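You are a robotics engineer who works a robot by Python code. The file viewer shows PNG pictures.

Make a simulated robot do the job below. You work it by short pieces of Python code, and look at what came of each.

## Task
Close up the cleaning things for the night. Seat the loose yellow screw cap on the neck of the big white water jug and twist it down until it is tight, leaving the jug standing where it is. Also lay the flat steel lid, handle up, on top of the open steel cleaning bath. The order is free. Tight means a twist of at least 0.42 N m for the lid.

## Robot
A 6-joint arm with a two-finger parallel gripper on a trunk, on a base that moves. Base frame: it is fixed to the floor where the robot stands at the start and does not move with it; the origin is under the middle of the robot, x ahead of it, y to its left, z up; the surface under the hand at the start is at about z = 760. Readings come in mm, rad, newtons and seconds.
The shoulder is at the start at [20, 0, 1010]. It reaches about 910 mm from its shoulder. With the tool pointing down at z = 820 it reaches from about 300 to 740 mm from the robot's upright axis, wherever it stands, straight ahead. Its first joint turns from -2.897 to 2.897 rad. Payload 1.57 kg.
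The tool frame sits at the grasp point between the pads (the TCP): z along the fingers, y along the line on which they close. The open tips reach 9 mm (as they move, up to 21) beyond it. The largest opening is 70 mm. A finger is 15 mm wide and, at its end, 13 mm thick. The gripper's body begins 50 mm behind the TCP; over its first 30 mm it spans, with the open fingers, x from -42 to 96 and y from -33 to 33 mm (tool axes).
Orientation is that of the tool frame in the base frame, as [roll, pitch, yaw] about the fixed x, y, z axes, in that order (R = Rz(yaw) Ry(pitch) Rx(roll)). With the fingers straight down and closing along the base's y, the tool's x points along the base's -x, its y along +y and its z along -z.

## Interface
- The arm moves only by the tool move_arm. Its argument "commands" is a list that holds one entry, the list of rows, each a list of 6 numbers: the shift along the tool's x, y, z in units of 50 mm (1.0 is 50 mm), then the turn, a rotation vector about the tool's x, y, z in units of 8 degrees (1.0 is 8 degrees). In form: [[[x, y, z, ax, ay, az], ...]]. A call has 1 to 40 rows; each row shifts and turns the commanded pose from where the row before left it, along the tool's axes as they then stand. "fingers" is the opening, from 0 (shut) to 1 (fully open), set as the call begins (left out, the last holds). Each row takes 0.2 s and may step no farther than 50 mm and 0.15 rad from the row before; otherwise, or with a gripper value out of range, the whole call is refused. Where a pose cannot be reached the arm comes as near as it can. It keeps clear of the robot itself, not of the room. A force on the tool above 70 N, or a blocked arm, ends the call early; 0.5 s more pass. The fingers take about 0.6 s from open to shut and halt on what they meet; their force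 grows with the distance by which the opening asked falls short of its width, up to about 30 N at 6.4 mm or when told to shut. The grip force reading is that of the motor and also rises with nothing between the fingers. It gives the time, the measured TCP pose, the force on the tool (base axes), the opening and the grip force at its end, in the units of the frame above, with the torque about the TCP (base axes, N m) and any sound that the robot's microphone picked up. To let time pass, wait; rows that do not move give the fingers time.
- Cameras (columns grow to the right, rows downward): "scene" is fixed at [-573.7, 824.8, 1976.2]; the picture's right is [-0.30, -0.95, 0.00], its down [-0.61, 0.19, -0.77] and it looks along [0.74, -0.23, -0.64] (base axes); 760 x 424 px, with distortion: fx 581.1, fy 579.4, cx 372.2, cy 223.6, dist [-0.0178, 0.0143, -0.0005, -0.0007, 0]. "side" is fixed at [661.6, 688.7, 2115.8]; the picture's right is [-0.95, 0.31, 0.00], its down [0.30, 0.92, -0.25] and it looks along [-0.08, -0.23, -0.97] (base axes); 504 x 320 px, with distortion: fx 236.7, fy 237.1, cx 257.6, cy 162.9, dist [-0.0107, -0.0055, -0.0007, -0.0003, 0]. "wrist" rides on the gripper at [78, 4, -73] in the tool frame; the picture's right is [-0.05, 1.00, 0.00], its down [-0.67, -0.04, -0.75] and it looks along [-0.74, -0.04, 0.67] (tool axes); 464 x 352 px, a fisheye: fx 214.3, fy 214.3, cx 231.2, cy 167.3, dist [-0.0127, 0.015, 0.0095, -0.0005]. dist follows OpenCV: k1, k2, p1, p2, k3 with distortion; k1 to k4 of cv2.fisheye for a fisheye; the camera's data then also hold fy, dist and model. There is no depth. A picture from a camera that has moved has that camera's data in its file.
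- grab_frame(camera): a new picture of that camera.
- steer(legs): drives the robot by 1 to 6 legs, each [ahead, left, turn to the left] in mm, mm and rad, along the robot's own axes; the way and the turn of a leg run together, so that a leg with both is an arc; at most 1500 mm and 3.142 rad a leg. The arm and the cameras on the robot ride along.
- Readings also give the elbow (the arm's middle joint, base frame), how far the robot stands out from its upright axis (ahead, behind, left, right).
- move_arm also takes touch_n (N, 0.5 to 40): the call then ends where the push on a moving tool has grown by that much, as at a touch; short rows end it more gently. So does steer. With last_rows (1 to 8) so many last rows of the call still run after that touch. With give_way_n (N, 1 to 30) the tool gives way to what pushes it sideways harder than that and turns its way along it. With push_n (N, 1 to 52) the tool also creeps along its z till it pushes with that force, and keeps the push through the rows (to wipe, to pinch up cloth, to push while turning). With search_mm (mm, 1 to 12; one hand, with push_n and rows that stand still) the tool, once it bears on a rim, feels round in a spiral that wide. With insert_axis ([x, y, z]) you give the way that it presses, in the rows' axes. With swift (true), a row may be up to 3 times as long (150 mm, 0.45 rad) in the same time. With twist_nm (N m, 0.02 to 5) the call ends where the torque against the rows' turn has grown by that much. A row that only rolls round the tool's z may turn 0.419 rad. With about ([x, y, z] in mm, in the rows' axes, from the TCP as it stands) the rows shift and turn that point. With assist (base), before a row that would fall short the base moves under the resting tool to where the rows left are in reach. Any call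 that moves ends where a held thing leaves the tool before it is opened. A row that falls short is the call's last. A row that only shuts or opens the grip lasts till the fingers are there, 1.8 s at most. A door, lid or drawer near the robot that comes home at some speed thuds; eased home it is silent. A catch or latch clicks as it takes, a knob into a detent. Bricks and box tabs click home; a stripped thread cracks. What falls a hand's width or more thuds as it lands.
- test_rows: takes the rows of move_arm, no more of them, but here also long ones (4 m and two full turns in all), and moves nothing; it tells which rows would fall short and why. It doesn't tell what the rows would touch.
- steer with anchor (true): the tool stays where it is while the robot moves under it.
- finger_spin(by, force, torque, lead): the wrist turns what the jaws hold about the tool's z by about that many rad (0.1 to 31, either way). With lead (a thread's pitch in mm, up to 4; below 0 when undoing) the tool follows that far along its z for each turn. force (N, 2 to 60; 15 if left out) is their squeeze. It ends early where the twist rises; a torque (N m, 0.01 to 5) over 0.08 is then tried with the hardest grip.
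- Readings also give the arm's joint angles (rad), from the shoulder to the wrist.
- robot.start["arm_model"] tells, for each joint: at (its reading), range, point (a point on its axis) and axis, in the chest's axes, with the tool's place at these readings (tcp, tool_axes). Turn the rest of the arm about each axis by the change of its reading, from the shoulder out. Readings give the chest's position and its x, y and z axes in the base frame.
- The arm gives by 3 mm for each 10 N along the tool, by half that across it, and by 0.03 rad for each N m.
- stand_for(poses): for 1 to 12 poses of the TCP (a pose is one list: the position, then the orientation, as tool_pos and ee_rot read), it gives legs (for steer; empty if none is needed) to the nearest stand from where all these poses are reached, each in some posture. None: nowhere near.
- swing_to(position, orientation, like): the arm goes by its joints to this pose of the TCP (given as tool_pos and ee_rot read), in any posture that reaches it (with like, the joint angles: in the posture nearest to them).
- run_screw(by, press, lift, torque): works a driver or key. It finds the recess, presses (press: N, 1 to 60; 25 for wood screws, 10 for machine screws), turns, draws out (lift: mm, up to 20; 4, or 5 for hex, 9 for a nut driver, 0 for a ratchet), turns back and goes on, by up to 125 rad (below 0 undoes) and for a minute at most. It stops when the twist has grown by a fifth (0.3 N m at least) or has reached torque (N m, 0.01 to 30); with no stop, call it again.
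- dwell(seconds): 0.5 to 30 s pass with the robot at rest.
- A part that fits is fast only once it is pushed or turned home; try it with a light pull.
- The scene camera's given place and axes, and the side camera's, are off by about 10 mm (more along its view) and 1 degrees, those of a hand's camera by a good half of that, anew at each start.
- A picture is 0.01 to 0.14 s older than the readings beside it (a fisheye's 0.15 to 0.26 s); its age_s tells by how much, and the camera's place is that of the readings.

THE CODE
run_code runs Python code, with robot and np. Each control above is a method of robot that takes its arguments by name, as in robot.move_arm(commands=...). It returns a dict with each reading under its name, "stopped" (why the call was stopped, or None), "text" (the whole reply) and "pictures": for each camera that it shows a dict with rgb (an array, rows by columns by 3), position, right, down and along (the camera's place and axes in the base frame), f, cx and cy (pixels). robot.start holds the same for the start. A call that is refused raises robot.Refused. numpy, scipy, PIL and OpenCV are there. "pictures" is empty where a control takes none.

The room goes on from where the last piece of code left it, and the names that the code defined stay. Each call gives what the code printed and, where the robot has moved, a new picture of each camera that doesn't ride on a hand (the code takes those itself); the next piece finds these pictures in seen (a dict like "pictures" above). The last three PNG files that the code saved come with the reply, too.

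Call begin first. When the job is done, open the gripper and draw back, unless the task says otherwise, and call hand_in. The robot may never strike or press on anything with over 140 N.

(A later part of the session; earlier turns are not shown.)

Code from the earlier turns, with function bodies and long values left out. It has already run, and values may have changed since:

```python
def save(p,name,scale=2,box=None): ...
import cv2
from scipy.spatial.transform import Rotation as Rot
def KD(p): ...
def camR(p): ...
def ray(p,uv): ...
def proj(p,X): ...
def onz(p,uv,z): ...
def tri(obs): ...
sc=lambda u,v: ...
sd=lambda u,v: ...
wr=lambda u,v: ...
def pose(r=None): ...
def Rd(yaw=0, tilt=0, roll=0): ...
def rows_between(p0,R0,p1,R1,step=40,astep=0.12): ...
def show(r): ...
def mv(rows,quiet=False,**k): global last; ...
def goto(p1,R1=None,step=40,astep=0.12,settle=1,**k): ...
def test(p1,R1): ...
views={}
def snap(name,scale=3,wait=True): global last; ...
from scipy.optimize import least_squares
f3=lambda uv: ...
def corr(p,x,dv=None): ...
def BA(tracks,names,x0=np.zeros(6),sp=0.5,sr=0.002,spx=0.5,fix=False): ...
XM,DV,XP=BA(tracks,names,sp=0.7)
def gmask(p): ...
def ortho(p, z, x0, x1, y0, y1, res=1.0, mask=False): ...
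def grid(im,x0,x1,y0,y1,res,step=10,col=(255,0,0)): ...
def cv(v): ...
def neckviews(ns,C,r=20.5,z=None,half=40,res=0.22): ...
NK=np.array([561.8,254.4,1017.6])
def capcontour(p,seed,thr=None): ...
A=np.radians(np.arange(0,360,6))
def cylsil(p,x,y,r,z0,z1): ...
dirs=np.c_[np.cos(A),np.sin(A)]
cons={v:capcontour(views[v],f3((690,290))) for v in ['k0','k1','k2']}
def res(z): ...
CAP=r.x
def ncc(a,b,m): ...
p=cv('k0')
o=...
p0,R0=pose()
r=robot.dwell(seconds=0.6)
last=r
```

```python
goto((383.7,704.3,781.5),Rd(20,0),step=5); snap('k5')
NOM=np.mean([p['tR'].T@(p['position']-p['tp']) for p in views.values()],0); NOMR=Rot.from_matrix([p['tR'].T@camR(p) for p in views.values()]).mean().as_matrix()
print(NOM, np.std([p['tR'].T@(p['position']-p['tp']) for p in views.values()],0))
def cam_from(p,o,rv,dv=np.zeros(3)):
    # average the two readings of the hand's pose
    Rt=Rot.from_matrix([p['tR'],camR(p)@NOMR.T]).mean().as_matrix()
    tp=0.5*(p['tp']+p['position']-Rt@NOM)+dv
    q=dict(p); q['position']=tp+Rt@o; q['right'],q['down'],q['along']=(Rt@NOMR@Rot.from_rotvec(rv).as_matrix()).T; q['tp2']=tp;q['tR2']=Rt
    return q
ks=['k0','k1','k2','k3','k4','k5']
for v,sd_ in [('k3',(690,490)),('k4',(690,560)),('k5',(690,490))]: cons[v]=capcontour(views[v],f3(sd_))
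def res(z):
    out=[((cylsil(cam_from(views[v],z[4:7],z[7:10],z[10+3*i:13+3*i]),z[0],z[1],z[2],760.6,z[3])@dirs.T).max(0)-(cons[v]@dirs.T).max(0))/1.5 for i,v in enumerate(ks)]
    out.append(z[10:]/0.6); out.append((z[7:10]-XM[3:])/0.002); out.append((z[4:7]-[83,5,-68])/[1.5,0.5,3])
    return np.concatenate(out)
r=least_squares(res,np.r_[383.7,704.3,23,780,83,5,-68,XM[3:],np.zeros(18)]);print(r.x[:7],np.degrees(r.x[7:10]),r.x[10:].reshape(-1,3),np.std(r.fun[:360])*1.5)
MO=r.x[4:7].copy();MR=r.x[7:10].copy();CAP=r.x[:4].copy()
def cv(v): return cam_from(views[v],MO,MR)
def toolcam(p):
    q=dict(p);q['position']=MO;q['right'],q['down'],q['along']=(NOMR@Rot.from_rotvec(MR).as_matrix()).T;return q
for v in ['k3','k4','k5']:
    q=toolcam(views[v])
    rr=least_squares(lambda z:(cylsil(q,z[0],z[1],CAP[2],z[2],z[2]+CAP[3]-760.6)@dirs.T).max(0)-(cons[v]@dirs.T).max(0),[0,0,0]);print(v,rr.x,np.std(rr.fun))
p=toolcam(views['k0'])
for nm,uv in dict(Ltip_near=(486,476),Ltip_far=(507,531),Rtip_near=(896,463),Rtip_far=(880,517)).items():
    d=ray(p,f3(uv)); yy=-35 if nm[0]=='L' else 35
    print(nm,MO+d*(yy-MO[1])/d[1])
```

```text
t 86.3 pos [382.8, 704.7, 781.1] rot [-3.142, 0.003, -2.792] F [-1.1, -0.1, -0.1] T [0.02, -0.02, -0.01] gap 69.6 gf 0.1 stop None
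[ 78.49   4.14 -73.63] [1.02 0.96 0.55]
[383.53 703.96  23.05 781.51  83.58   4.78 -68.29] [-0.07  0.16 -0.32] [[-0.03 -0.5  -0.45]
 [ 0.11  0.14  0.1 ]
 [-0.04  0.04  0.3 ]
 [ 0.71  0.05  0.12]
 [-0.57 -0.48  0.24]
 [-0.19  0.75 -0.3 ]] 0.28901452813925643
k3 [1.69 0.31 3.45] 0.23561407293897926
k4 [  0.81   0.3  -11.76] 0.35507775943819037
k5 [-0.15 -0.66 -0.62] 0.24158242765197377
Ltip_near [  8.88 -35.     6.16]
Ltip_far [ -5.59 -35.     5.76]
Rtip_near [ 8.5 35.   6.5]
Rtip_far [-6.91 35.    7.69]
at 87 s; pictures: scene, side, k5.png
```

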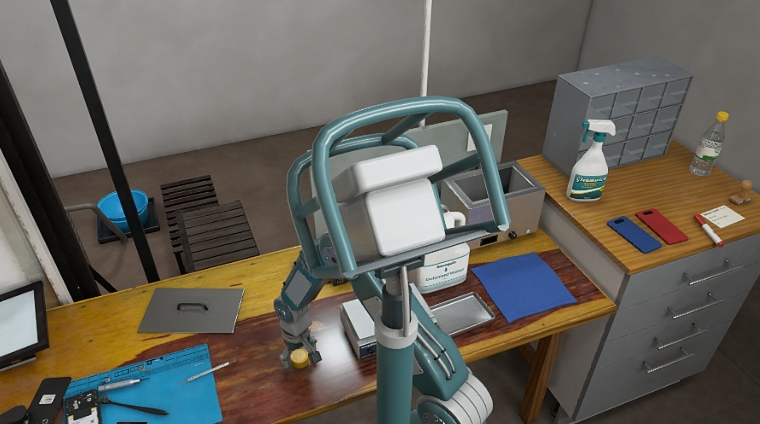

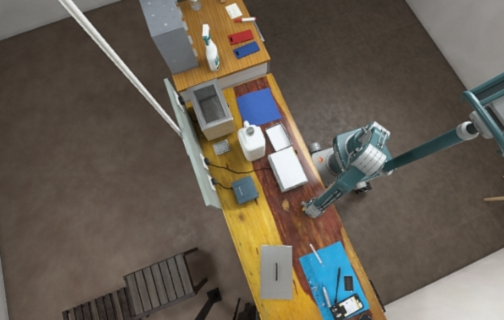

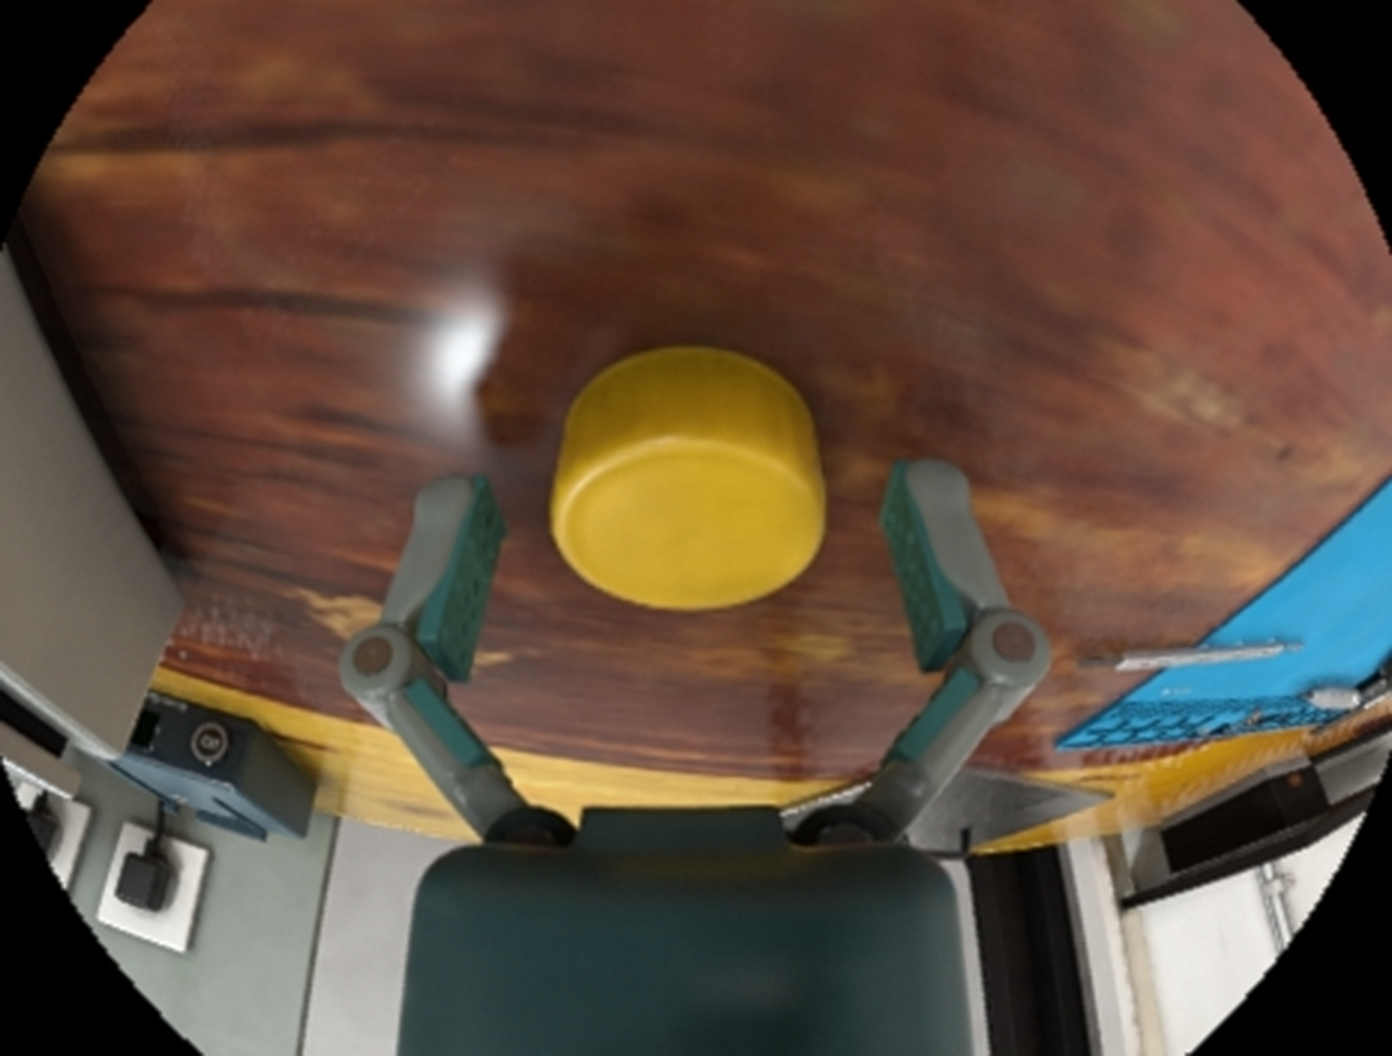

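```python
Z=[0]*6
mv([[-0.4/50,-0.5/50,0,0,0,0],Z,Z],fingers=0.76)
mv([Z]*5,fingers=0.0)
snap('k6')
p0,_=pose(); goto(p0+[0,0,40],step=10); snap('k7')
print(last['text'])
def cap_in_tool(v,seed=(690,480)):
    c=capcontour(views[v],f3(seed)); q=toolcam(views[v])
    sel=np.abs(dirs[:,1])>0.55
    rr=least_squares(lambda z:((cylsil(q,z[0],z[1],CAP[2],z[2],z[2]+CAP[3]-760.6)@dirs.T).max(0)-(c@dirs.T).max(0))[sel],[0,0,0]);print(v,rr.x,np.std(rr.fun)); return rr.x
cap_in_tool('k6');cap_in_tool('k7')
```

```text
t 87.7 pos [383.3, 704.6, 781.5] rot [-3.142, 0.002, -2.792] F [-0.1, 0.1, -0.6] T [-0.03, -0.03, -0.01] gap 53.0 gf 0.0 stop None
t 89.1 pos [383.2, 705.2, 781.1] rot [-3.137, 0.003, -2.792] F [1.1, -0.8, 2.1] T [0.04, -0.04, 0.01] gap 47.3 gf 29.7 stop None
t 90.9 pos [384.1, 704.2, 821.5] rot [-3.137, 0.001, -2.792] F [-0.3, -0.2, 0.7] T [-0.02, 0.02, -0.01] gap 47.3 gf 29.1 stop None
t: 91.4
tool_pos: [384.2, 704.2, 821.4]
ee_rot: [-3.137, 0.001, -2.792]
contact_force: [-0.9, 0.4, 0.4]
mean force: [0.11, -0.01, 0.0]
wrist_torque: [0.0, -0.01, 0.03]
finger_gap: 47.3
grasp_force: 30.1
joint angles: [-0.539, 0.576, 0.0, 1.986, -0.005, 0.578, 0.195]
elbow: [187.4, 584.0, 1292.6]
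robot x, y, heading: [-30.8, 469.1, 0.0]
stands out: [473.0, 330.0, 311.0, 311.0]
chest position: [-28.3, 470.9, 1009.3]
chest axes: [[1.0, -0.0001, -0.0012], [0.0001, 1.0, -0.0017], [0.0012, 0.0017, 1.0]]
k6 [ 0.18 -0.49  0.52] 0.30747780106496336
k7 [ 1.48 -0.19 -0.21] 0.29899601726402825
at 91 s; pictures: scene, side, k6.png, k7.png
```

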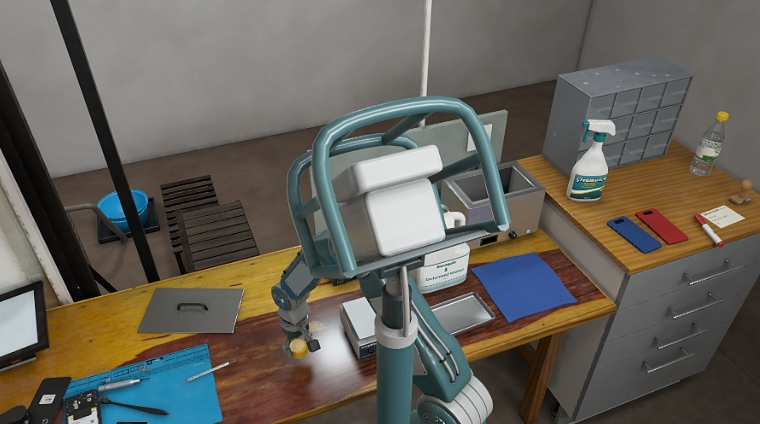

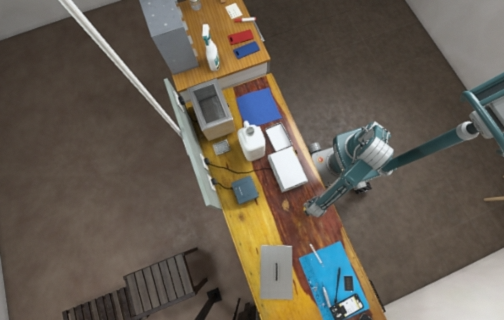

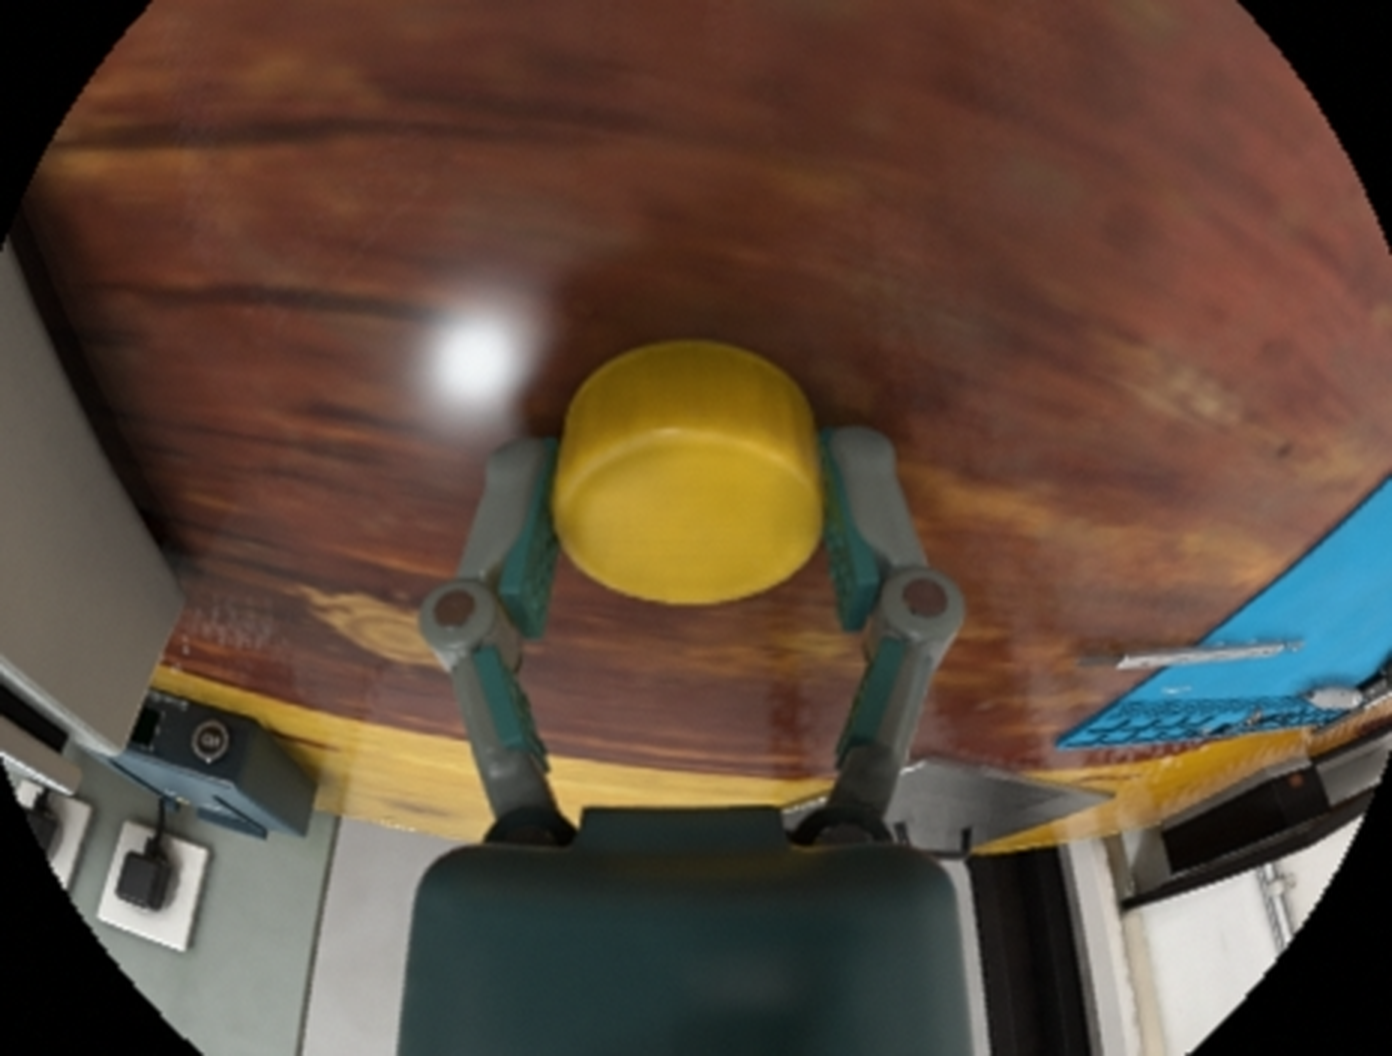

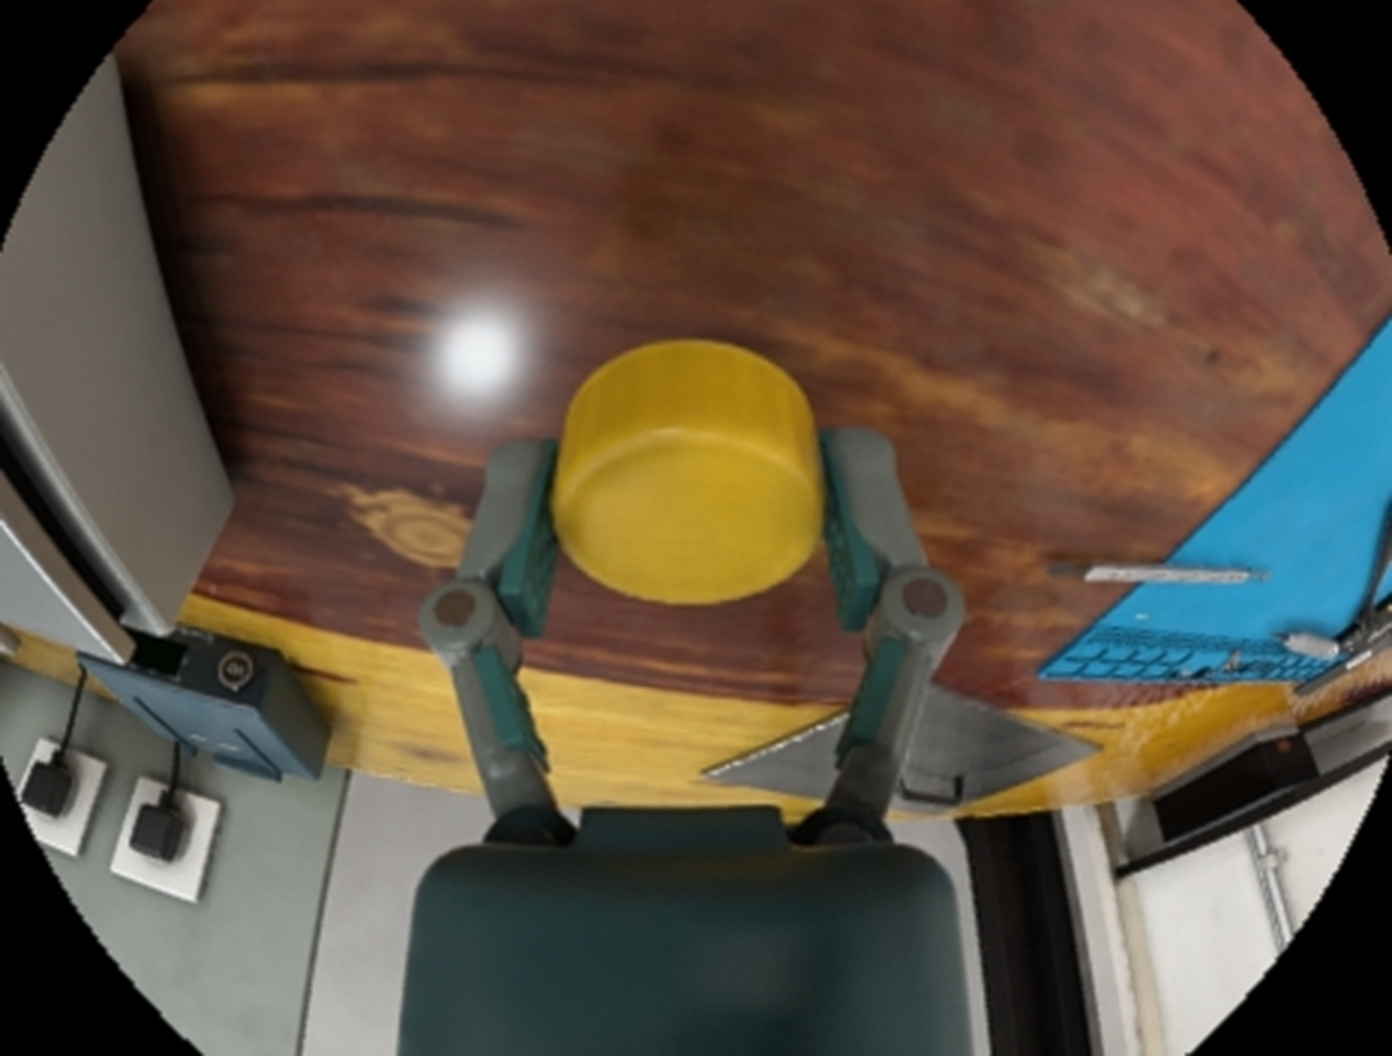

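```python
goto((384,704,1090),Rd(20))
goto((470,480,1100),Rd(80))
goto((NK[0],NK[1],1090),Rd(135))
goto((NK[0],NK[1],1062),Rd(135),step=10); snap('s0')
print(last['text'])
NK[2]=1015.6
neckviews(['n0','n1','n2','n3','s0'],NK)
```

```text
t 93.9 pos [383.9, 702.9, 1088.4] rot [-3.137, 0.001, -2.792] F [0.1, 0.0, 0.0] T [0.01, 0.02, 0.01] gap 47.3 gf 29.3 stop None
t 96.8 pos [469.3, 480.9, 1100.5] rot [3.14, 0.006, -1.747] F [0.1, -0.7, -0.4] T [-0.01, 0.0, 0.05] gap 47.3 gf 29.8 stop None
t 99.4 pos [560.5, 252.8, 1090.4] rot [3.138, -0.001, -0.786] F [-0.9, 0.5, 0.2] T [-0.02, 0.01, 0.0] gap 47.3 gf 29.8 stop None
t 100.4 pos [562.3, 253.9, 1061.8] rot [-3.14, 0.006, -0.784] F [-0.1, -0.5, -0.6] T [-0.01, 0.0, -0.01] gap 47.3 gf 29.7 stop None
t: 100.9
tool_pos: [562.2, 254.0, 1062.0]
ee_rot: [-3.14, 0.006, -0.784]
contact_force: [0.1, 0.8, 0.0]
mean force: [-0.25, -0.18, 0.41]
wrist_torque: [0.02, -0.01, -0.02]
finger_gap: 47.3
grasp_force: 29.8
joint angles: [0.36, 0.654, 0.0, 1.077, 0.003, 1.412, -2.717]
elbow: [221.9, 380.4, 1274.7]
robot x, y, heading: [-30.8, 469.1, 0.0]
stands out: [672.0, 331.0, 311.0, 311.0]
chest position: [-28.0, 469.5, 1009.3]
chest axes: [[1.0, -0.0001, -0.0016], [0.0001, 1.0, 0.0001], [0.0016, -0.0001, 1.0]]
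at 101 s; pictures: scene, side, s0.png, a.png
```

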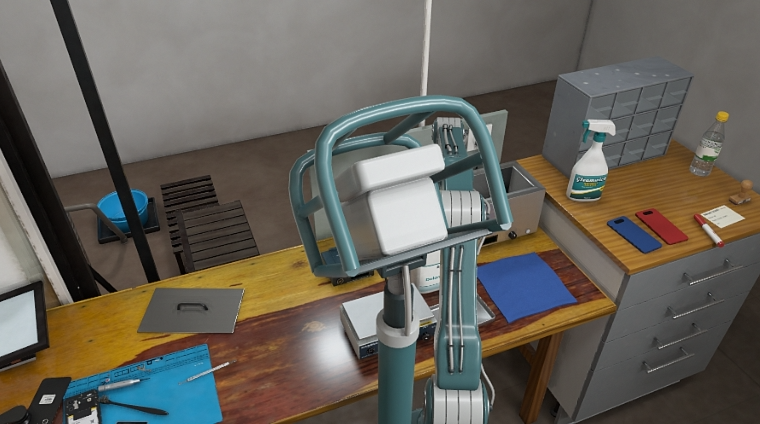

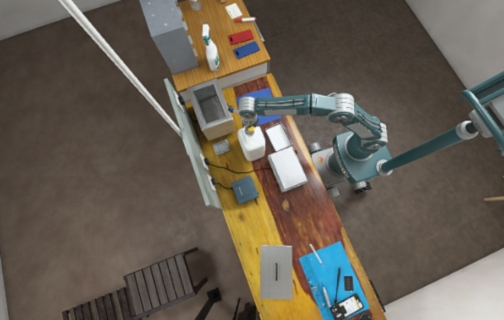

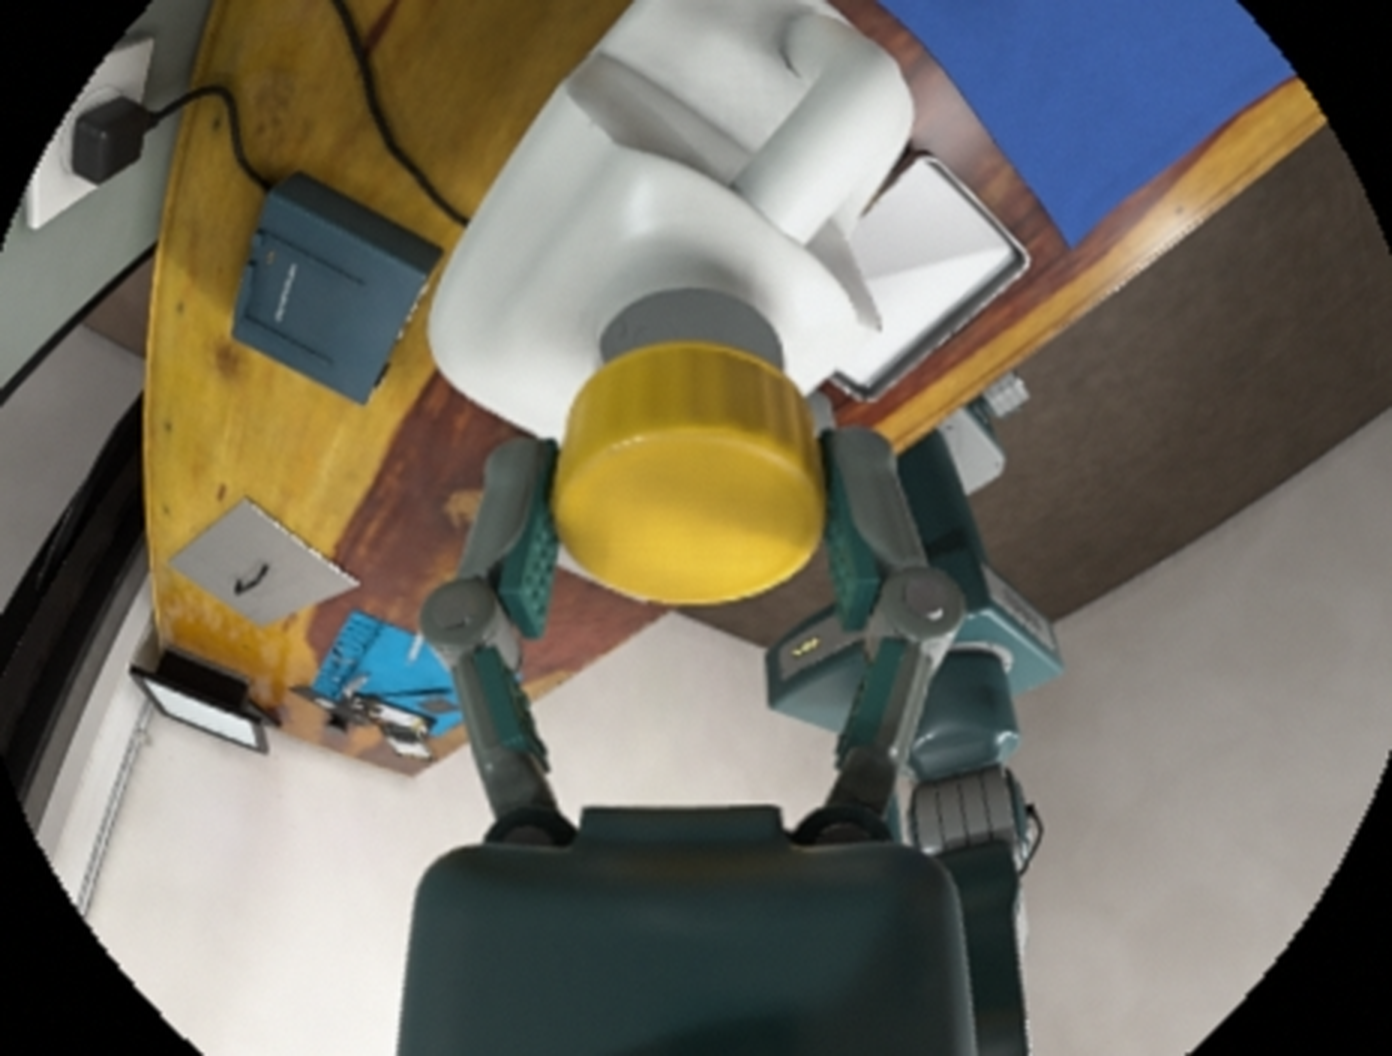

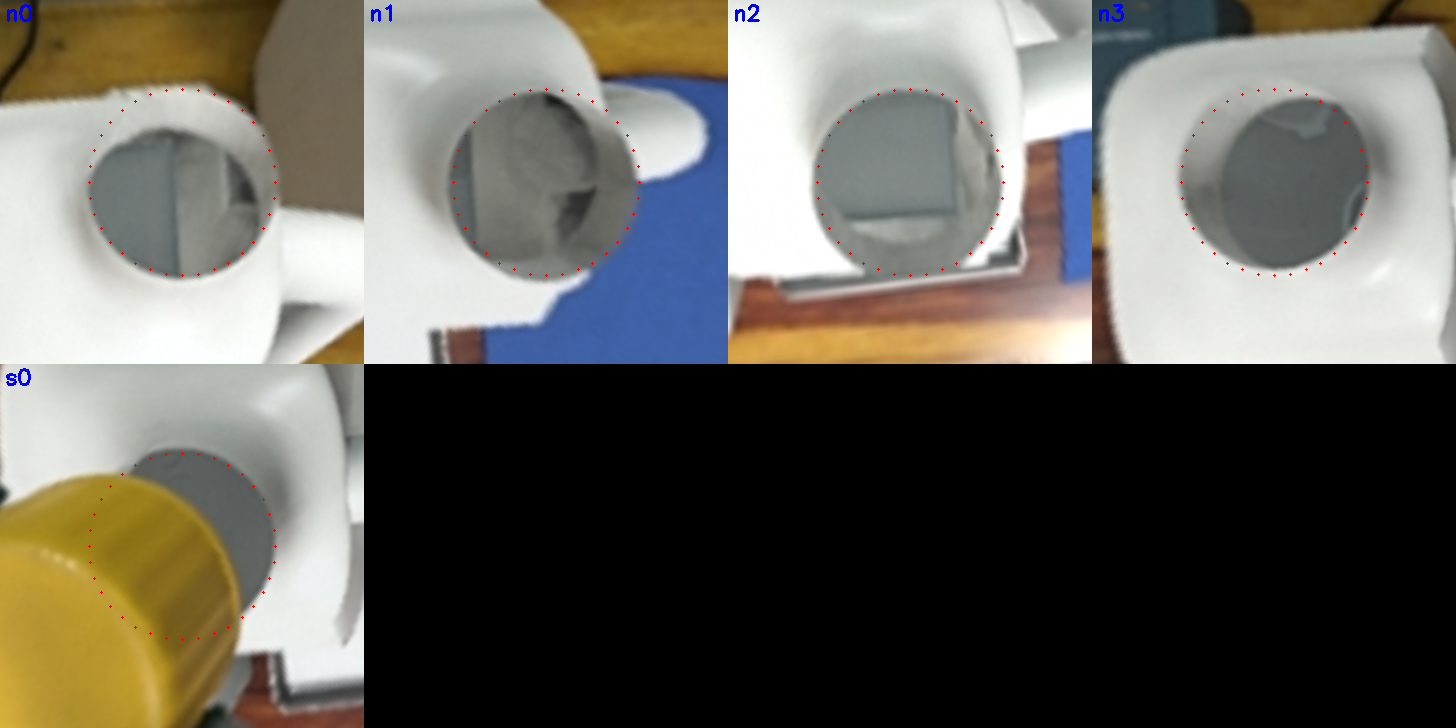

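```python
goto((NK[0]+0.2,NK[1],1042),Rd(135),step=8); snap('s1')
p0,R0=pose()
r=mv(rows_between(p0,R0,np.array([NK[0]+0.2,NK[1],1016]),Rd(135),step=0.8),touch_n=3)
print(r['text'])
snap('s2'); print(last['text'])
```

```text
t 101.9 pos [561.5, 255.7, 1041.6] rot [3.138, -0.004, -0.785] F [0.3, -0.4, 0.4] T [0.0, 0.0, -0.05] gap 47.3 gf 29.5 stop None
t 104.9 pos [562.1, 255.3, 1033.5] rot [-3.136, -0.001, -0.783] F [-0.6, -0.8, -0.3] T [0.09, -0.1, 0.0] gap 47.3 gf 30.2 stop stopped in row 10: the force on the tool changed by as much as was asked; the commanded pose now lies on the row's line, as far along as the tool got
t: 104.9
tool_pos: [562.1, 255.3, 1033.5]
ee_rot: [-3.136, -0.001, -0.783]
contact_force: [-0.6, -0.8, -0.3]
wrist_torque: [0.09, -0.1, 0.0]
finger_gap: 47.3
grasp_force: 30.2
joint angles: [0.36, 0.658, 0.0, 1.148, 0.005, 1.332, -2.717]
elbow: [224.6, 382.1, 1272.1]
joints allow a turn about the tool's z of: [5.585, -0.175]
robot x, y, heading: [-30.9, 469.1, 0.0]
stands out: [671.0, 331.0, 311.0, 311.0]
chest position: [-28.0, 469.4, 1009.3]
chest axes: [[1.0, -0.0001, -0.0015], [0.0001, 1.0, 0.0002], [0.0015, -0.0002, 1.0]]
stopped in row 10: the force on the tool changed by as much as was asked; the commanded pose now lies on the row's line, as far along as the tool got
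t: 105.4
tool_pos: [562.1, 255.3, 1033.6]
ee_rot: [-3.136, -0.001, -0.785]
contact_force: [-1.8, -1.1, -1.3]
mean force: [-0.84, -0.38, -1.15]
wrist_torque: [0.03, -0.05, -0.06]
finger_gap: 47.3
grasp_force: 29.3
joint angles: [0.36, 0.658, 0.0, 1.148, 0.005, 1.332, -2.716]
elbow: [228.3, 378.9, 1272.3]
robot x, y, heading: [-30.8, 469.1, 0.0]
stands out: [671.0, 331.0, 311.0, 311.0]
chest position: [-28.0, 469.4, 1009.3]
chest axes: [[1.0, -0.0001, -0.0015], [0.0001, 1.0, 0.0003], [0.0015, -0.0003, 1.0]]
at 105 s; pictures: scene, side, s1.png, s2.png
```

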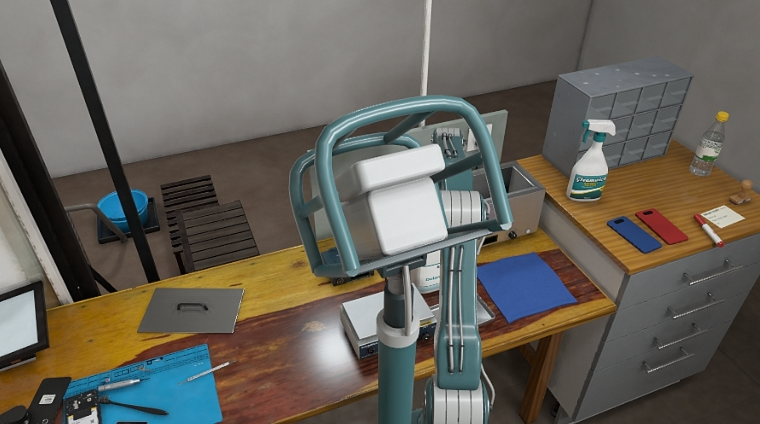

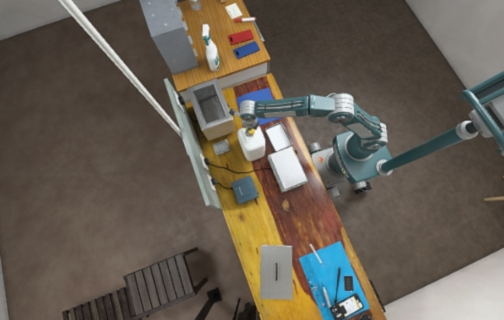

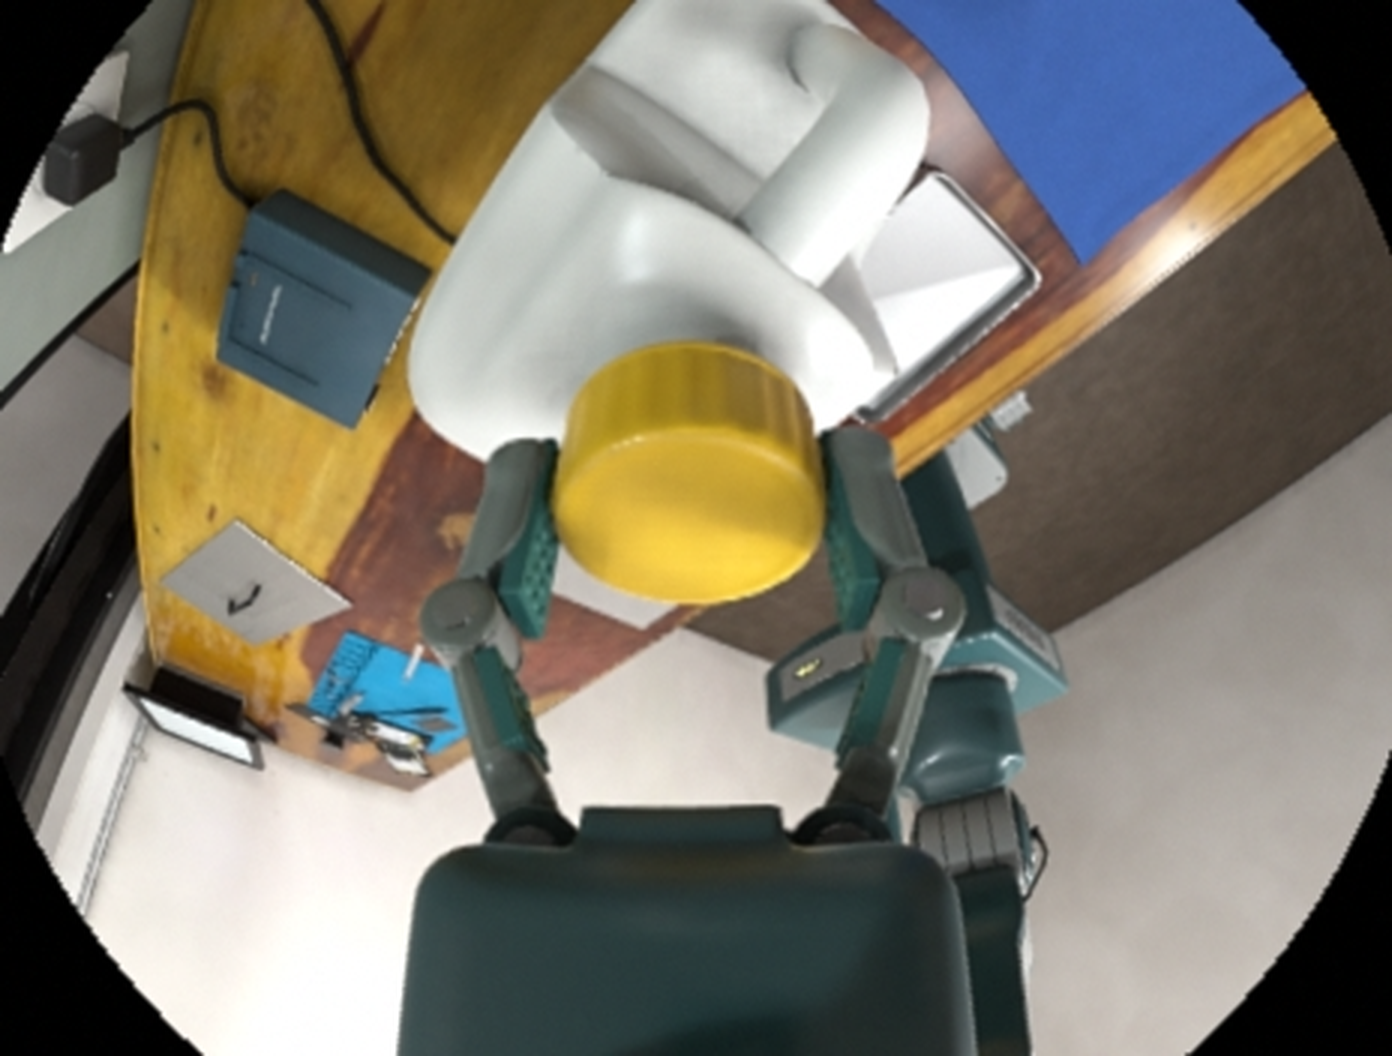

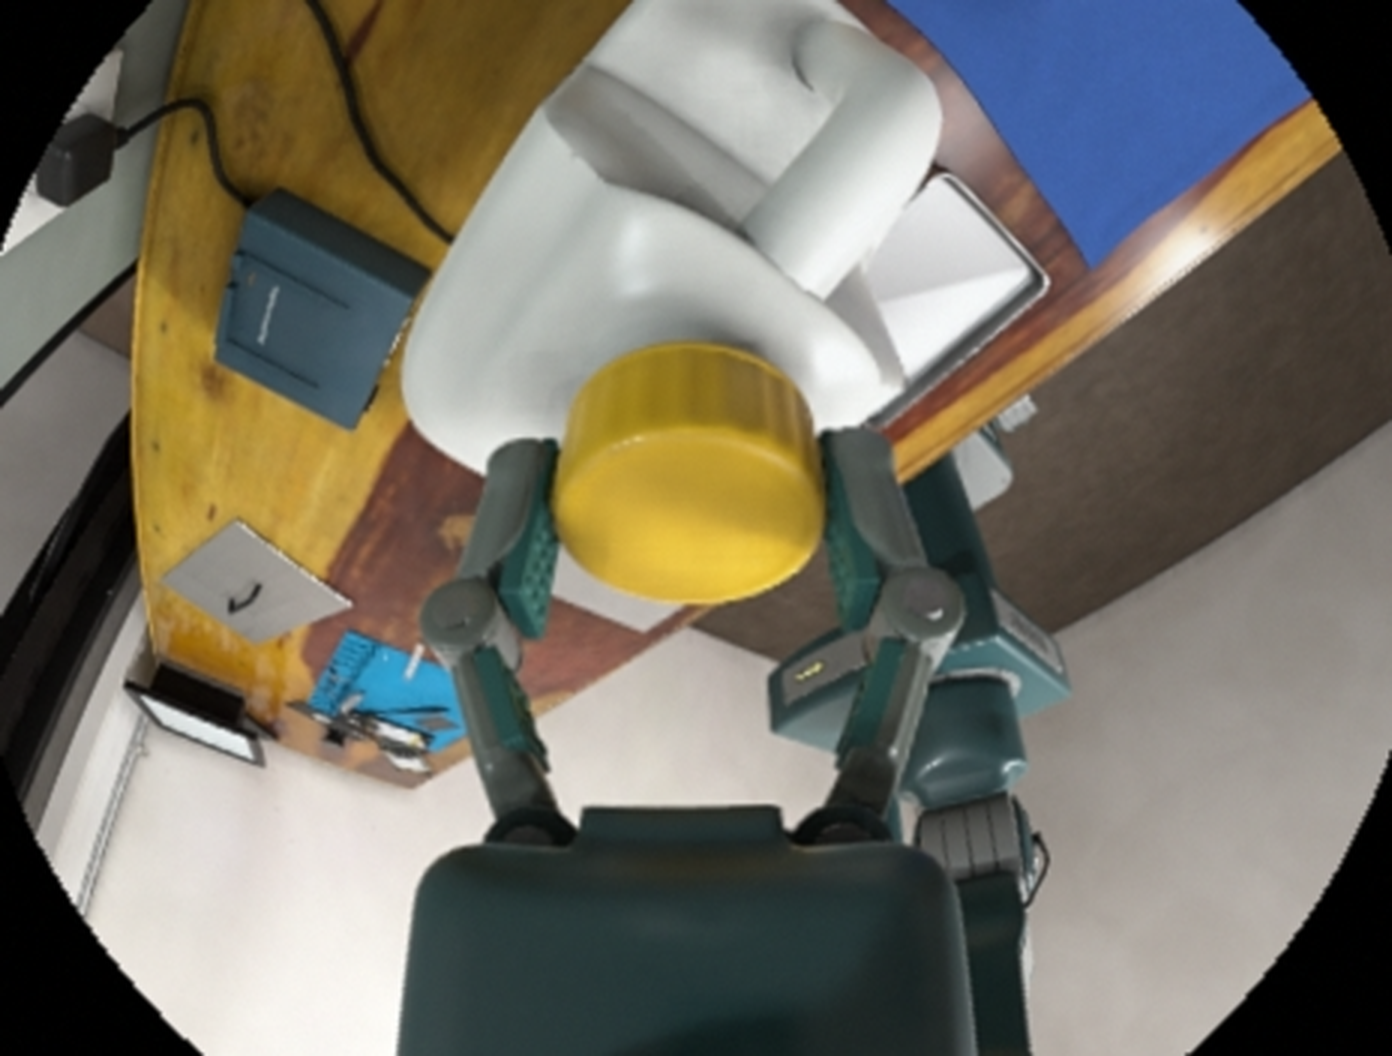

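```python
r=mv([Z]*6,push_n=6); print(r['text'])
r=mv([[0,0,0,0,0,0.6]]*8+[Z]*2,push_n=6,twist_nm=0.25); print(r['text'])
snap('s3'); print(last['text'])
```

```text
t 106.8 pos [562.1, 255.4, 1033.6] rot [-3.138, -0.003, -0.785] F [-2.8, -0.9, 5.2] T [0.02, 0.06, 0.0] gap 47.3 gf 29.7 stop None
t: 106.8
tool_pos: [562.1, 255.4, 1033.6]
ee_rot: [-3.138, -0.003, -0.785]
contact_force: [-2.8, -0.9, 5.2]
mean force: [-3.46, 0.12, 5.77]
wrist_torque: [0.02, 0.06, 0.0]
finger_gap: 47.3
grasp_force: 29.7
joint angles: [0.36, 0.66, 0.0, 1.147, 0.003, 1.332, -2.714]
elbow: [223.7, 379.6, 1272.6]
joints allow a turn about the tool's z of: [5.585, -0.175]
robot x, y, heading: [-30.9, 469.1, 0.0]
stands out: [671.0, 331.0, 311.0, 311.0]
chest position: [-28.4, 469.7, 1009.3]
chest axes: [[1.0, -0.0001, -0.0011], [0.0001, 1.0, 0.0], [0.0011, 0.0, 1.0]]
t 109.0 pos [562.2, 255.4, 1033.3] rot [-3.141, -0.001, -1.452] F [-1.4, 0.0, 4.6] T [-0.17, 0.14, 0.04] gap 47.0 gf 30.2 stop None
t: 109.0
tool_pos: [562.2, 255.4, 1033.3]
ee_rot: [-3.141, -0.001, -1.452]
contact_force: [-1.4, 0.0, 4.6]
mean force: [-1.42, -0.42, 5.42]
wrist_torque: [-0.17, 0.14, 0.04]
finger_gap: 47.0
grasp_force: 30.2
joint angles: [0.358, 0.661, 0.0, 1.145, 0.0, 1.335, -2.047]
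elbow: [223.7, 379.6, 1272.6]
joints allow a turn about the tool's z of: [5.061, -0.873]
robot x, y, heading: [-30.9, 469.1, 0.0]
stands out: [642.0, 331.0, 311.0, 320.0]
chest position: [-28.3, 469.7, 1009.3]
chest axes: [[1.0, -0.0001, -0.0012], [0.0001, 1.0, 0.0], [0.0012, 0.0, 1.0]]
t: 109.5
tool_pos: [562.2, 255.4, 1033.2]
ee_rot: [3.139, -0.001, -1.453]
contact_force: [-0.8, -0.3, 4.1]
mean force: [-1.11, -0.05, 4.52]
wrist_torque: [-0.16, 0.16, 0.02]
finger_gap: 47.4
grasp_force: 29.8
joint angles: [0.358, 0.661, 0.0, 1.143, -0.002, 1.339, -2.046]
elbow: [225.1, 378.3, 1271.8]
robot x, y, heading: [-30.8, 469.1, 0.0]
stands out: [643.0, 331.0, 311.0, 320.0]
chest position: [-28.2, 469.7, 1009.3]
chest axes: [[1.0, -0.0001, -0.0013], [0.0001, 1.0, 0.0], [0.0013, 0.0, 1.0]]
at 110 s; pictures: scene, side, s3.png
```

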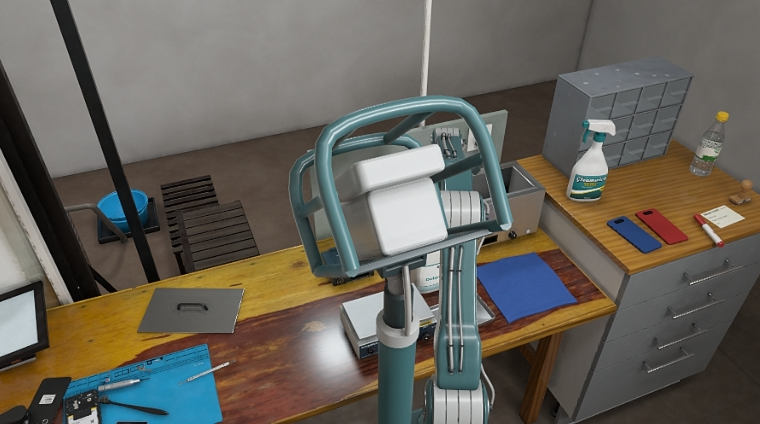

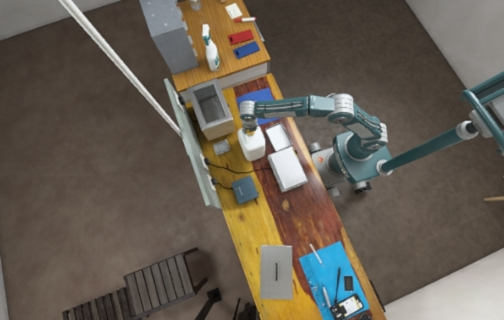

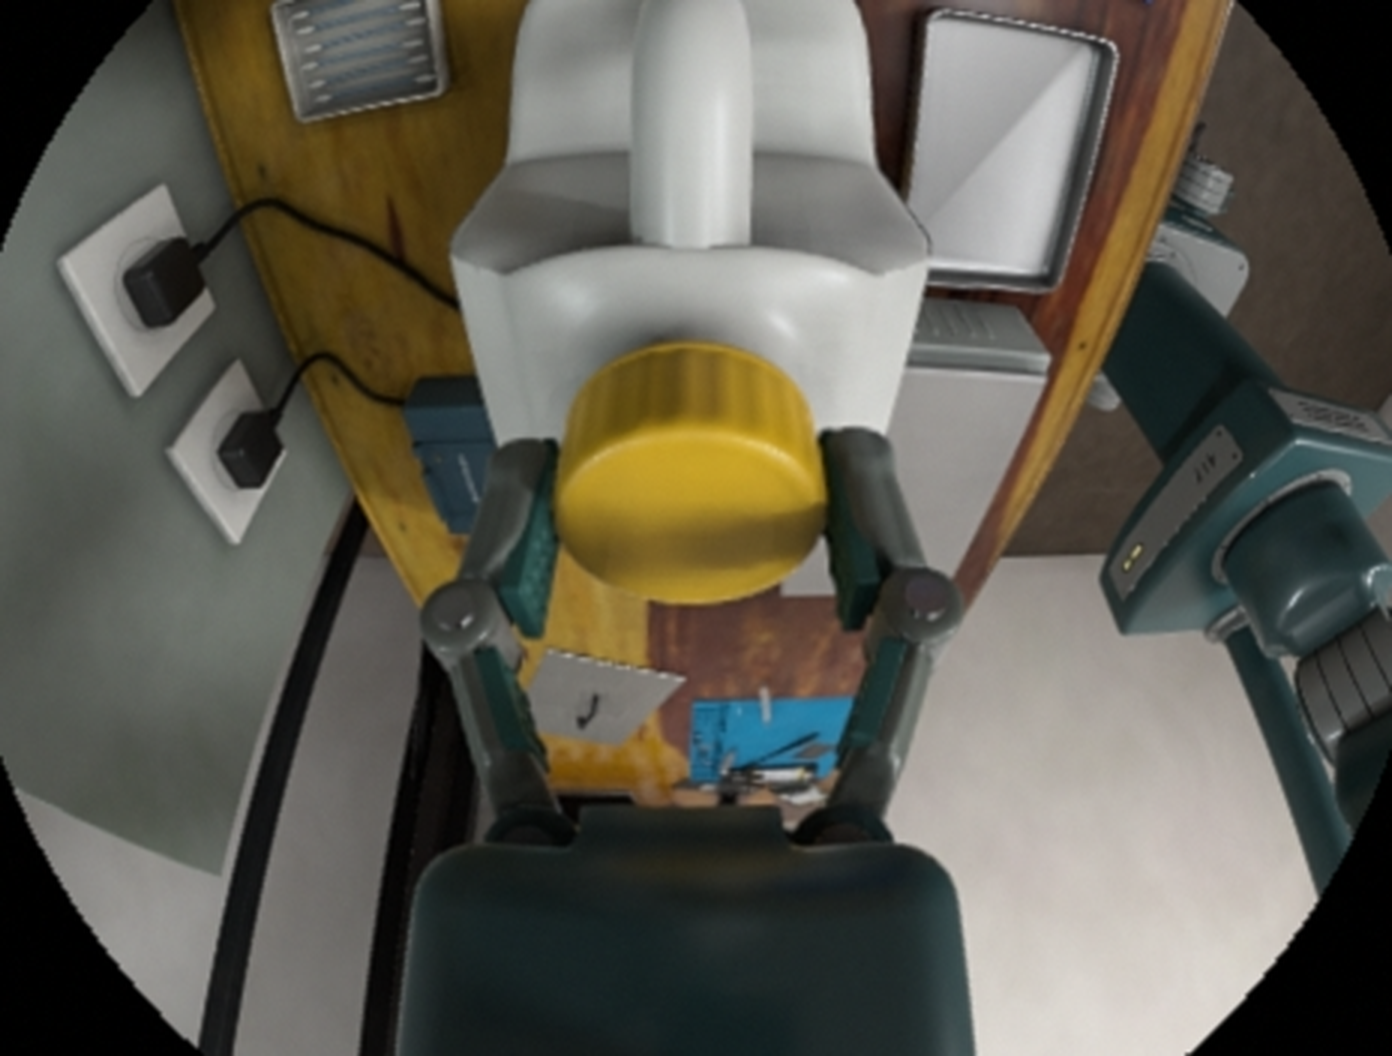

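```python
for i in range(4):
    r=mv([[0,0,0,0,0,0.7]]*11+[Z]*2,push_n=6,twist_nm=0.25); print(r['joint angles'][-1],r.get('mean force'))
    if r['stopped']: break
snap('s4'); print(last['text'])
```

```text
t 112.3 pos [562.3, 255.6, 1032.8] rot [3.132, -0.002, -2.532] F [0.3, -1.2, 6.0] T [0.16, 0.38, 0.05] gap 47.4 gf 29.1 stop None
-0.972 [-0.22, -0.87, 6.09]
t 115.2 pos [563.2, 254.6, 1032.0] rot [3.131, -0.002, 2.676] F [-2.1, -1.1, 4.4] T [0.3, -0.04, 0.02] gap 47.4 gf 29.5 stop None
0.101 [-1.73, -1.71, 6.09]
t 118.0 pos [562.1, 254.2, 1031.4] rot [3.131, -0.001, 1.605] F [-5.1, -1.3, 4.7] T [0.04, -0.31, 0.05] gap 47.4 gf 28.9 stop None
1.175 [-4.96, -1.61, 5.63]
t 119.9 pos [561.9, 254.2, 1031.1] rot [3.13, -0.001, 1.062] F [-2.8, -0.8, -0.3] T [0.0, -0.04, -0.41] gap 47.4 gf 28.9 stop stopped in row 7: the torque grew by the amount asked; the commanded pose is now the measured one
1.721 None
t: 120.4
tool_pos: [561.9, 254.2, 1031.1]
ee_rot: [3.13, -0.002, 1.062]
contact_force: [-2.3, -0.1, -1.7]
mean force: [-1.56, -0.39, -1.23]
wrist_torque: [0.08, -0.04, -0.37]
finger_gap: 47.4
grasp_force: 29.3
joint angles: [0.358, 0.653, 0.0, 1.164, 0.0, 1.311, 1.721]
elbow: [223.9, 380.7, 1272.9]
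robot x, y, heading: [-30.8, 469.1, 0.0]
stands out: [658.0, 331.0, 311.0, 311.0]
chest position: [-27.9, 469.5, 1009.3]
chest axes: [[1.0, -0.0001, -0.0015], [0.0001, 1.0, 0.0002], [0.0015, -0.0002, 1.0]]
at 120 s; pictures: scene, side, s4.png
```

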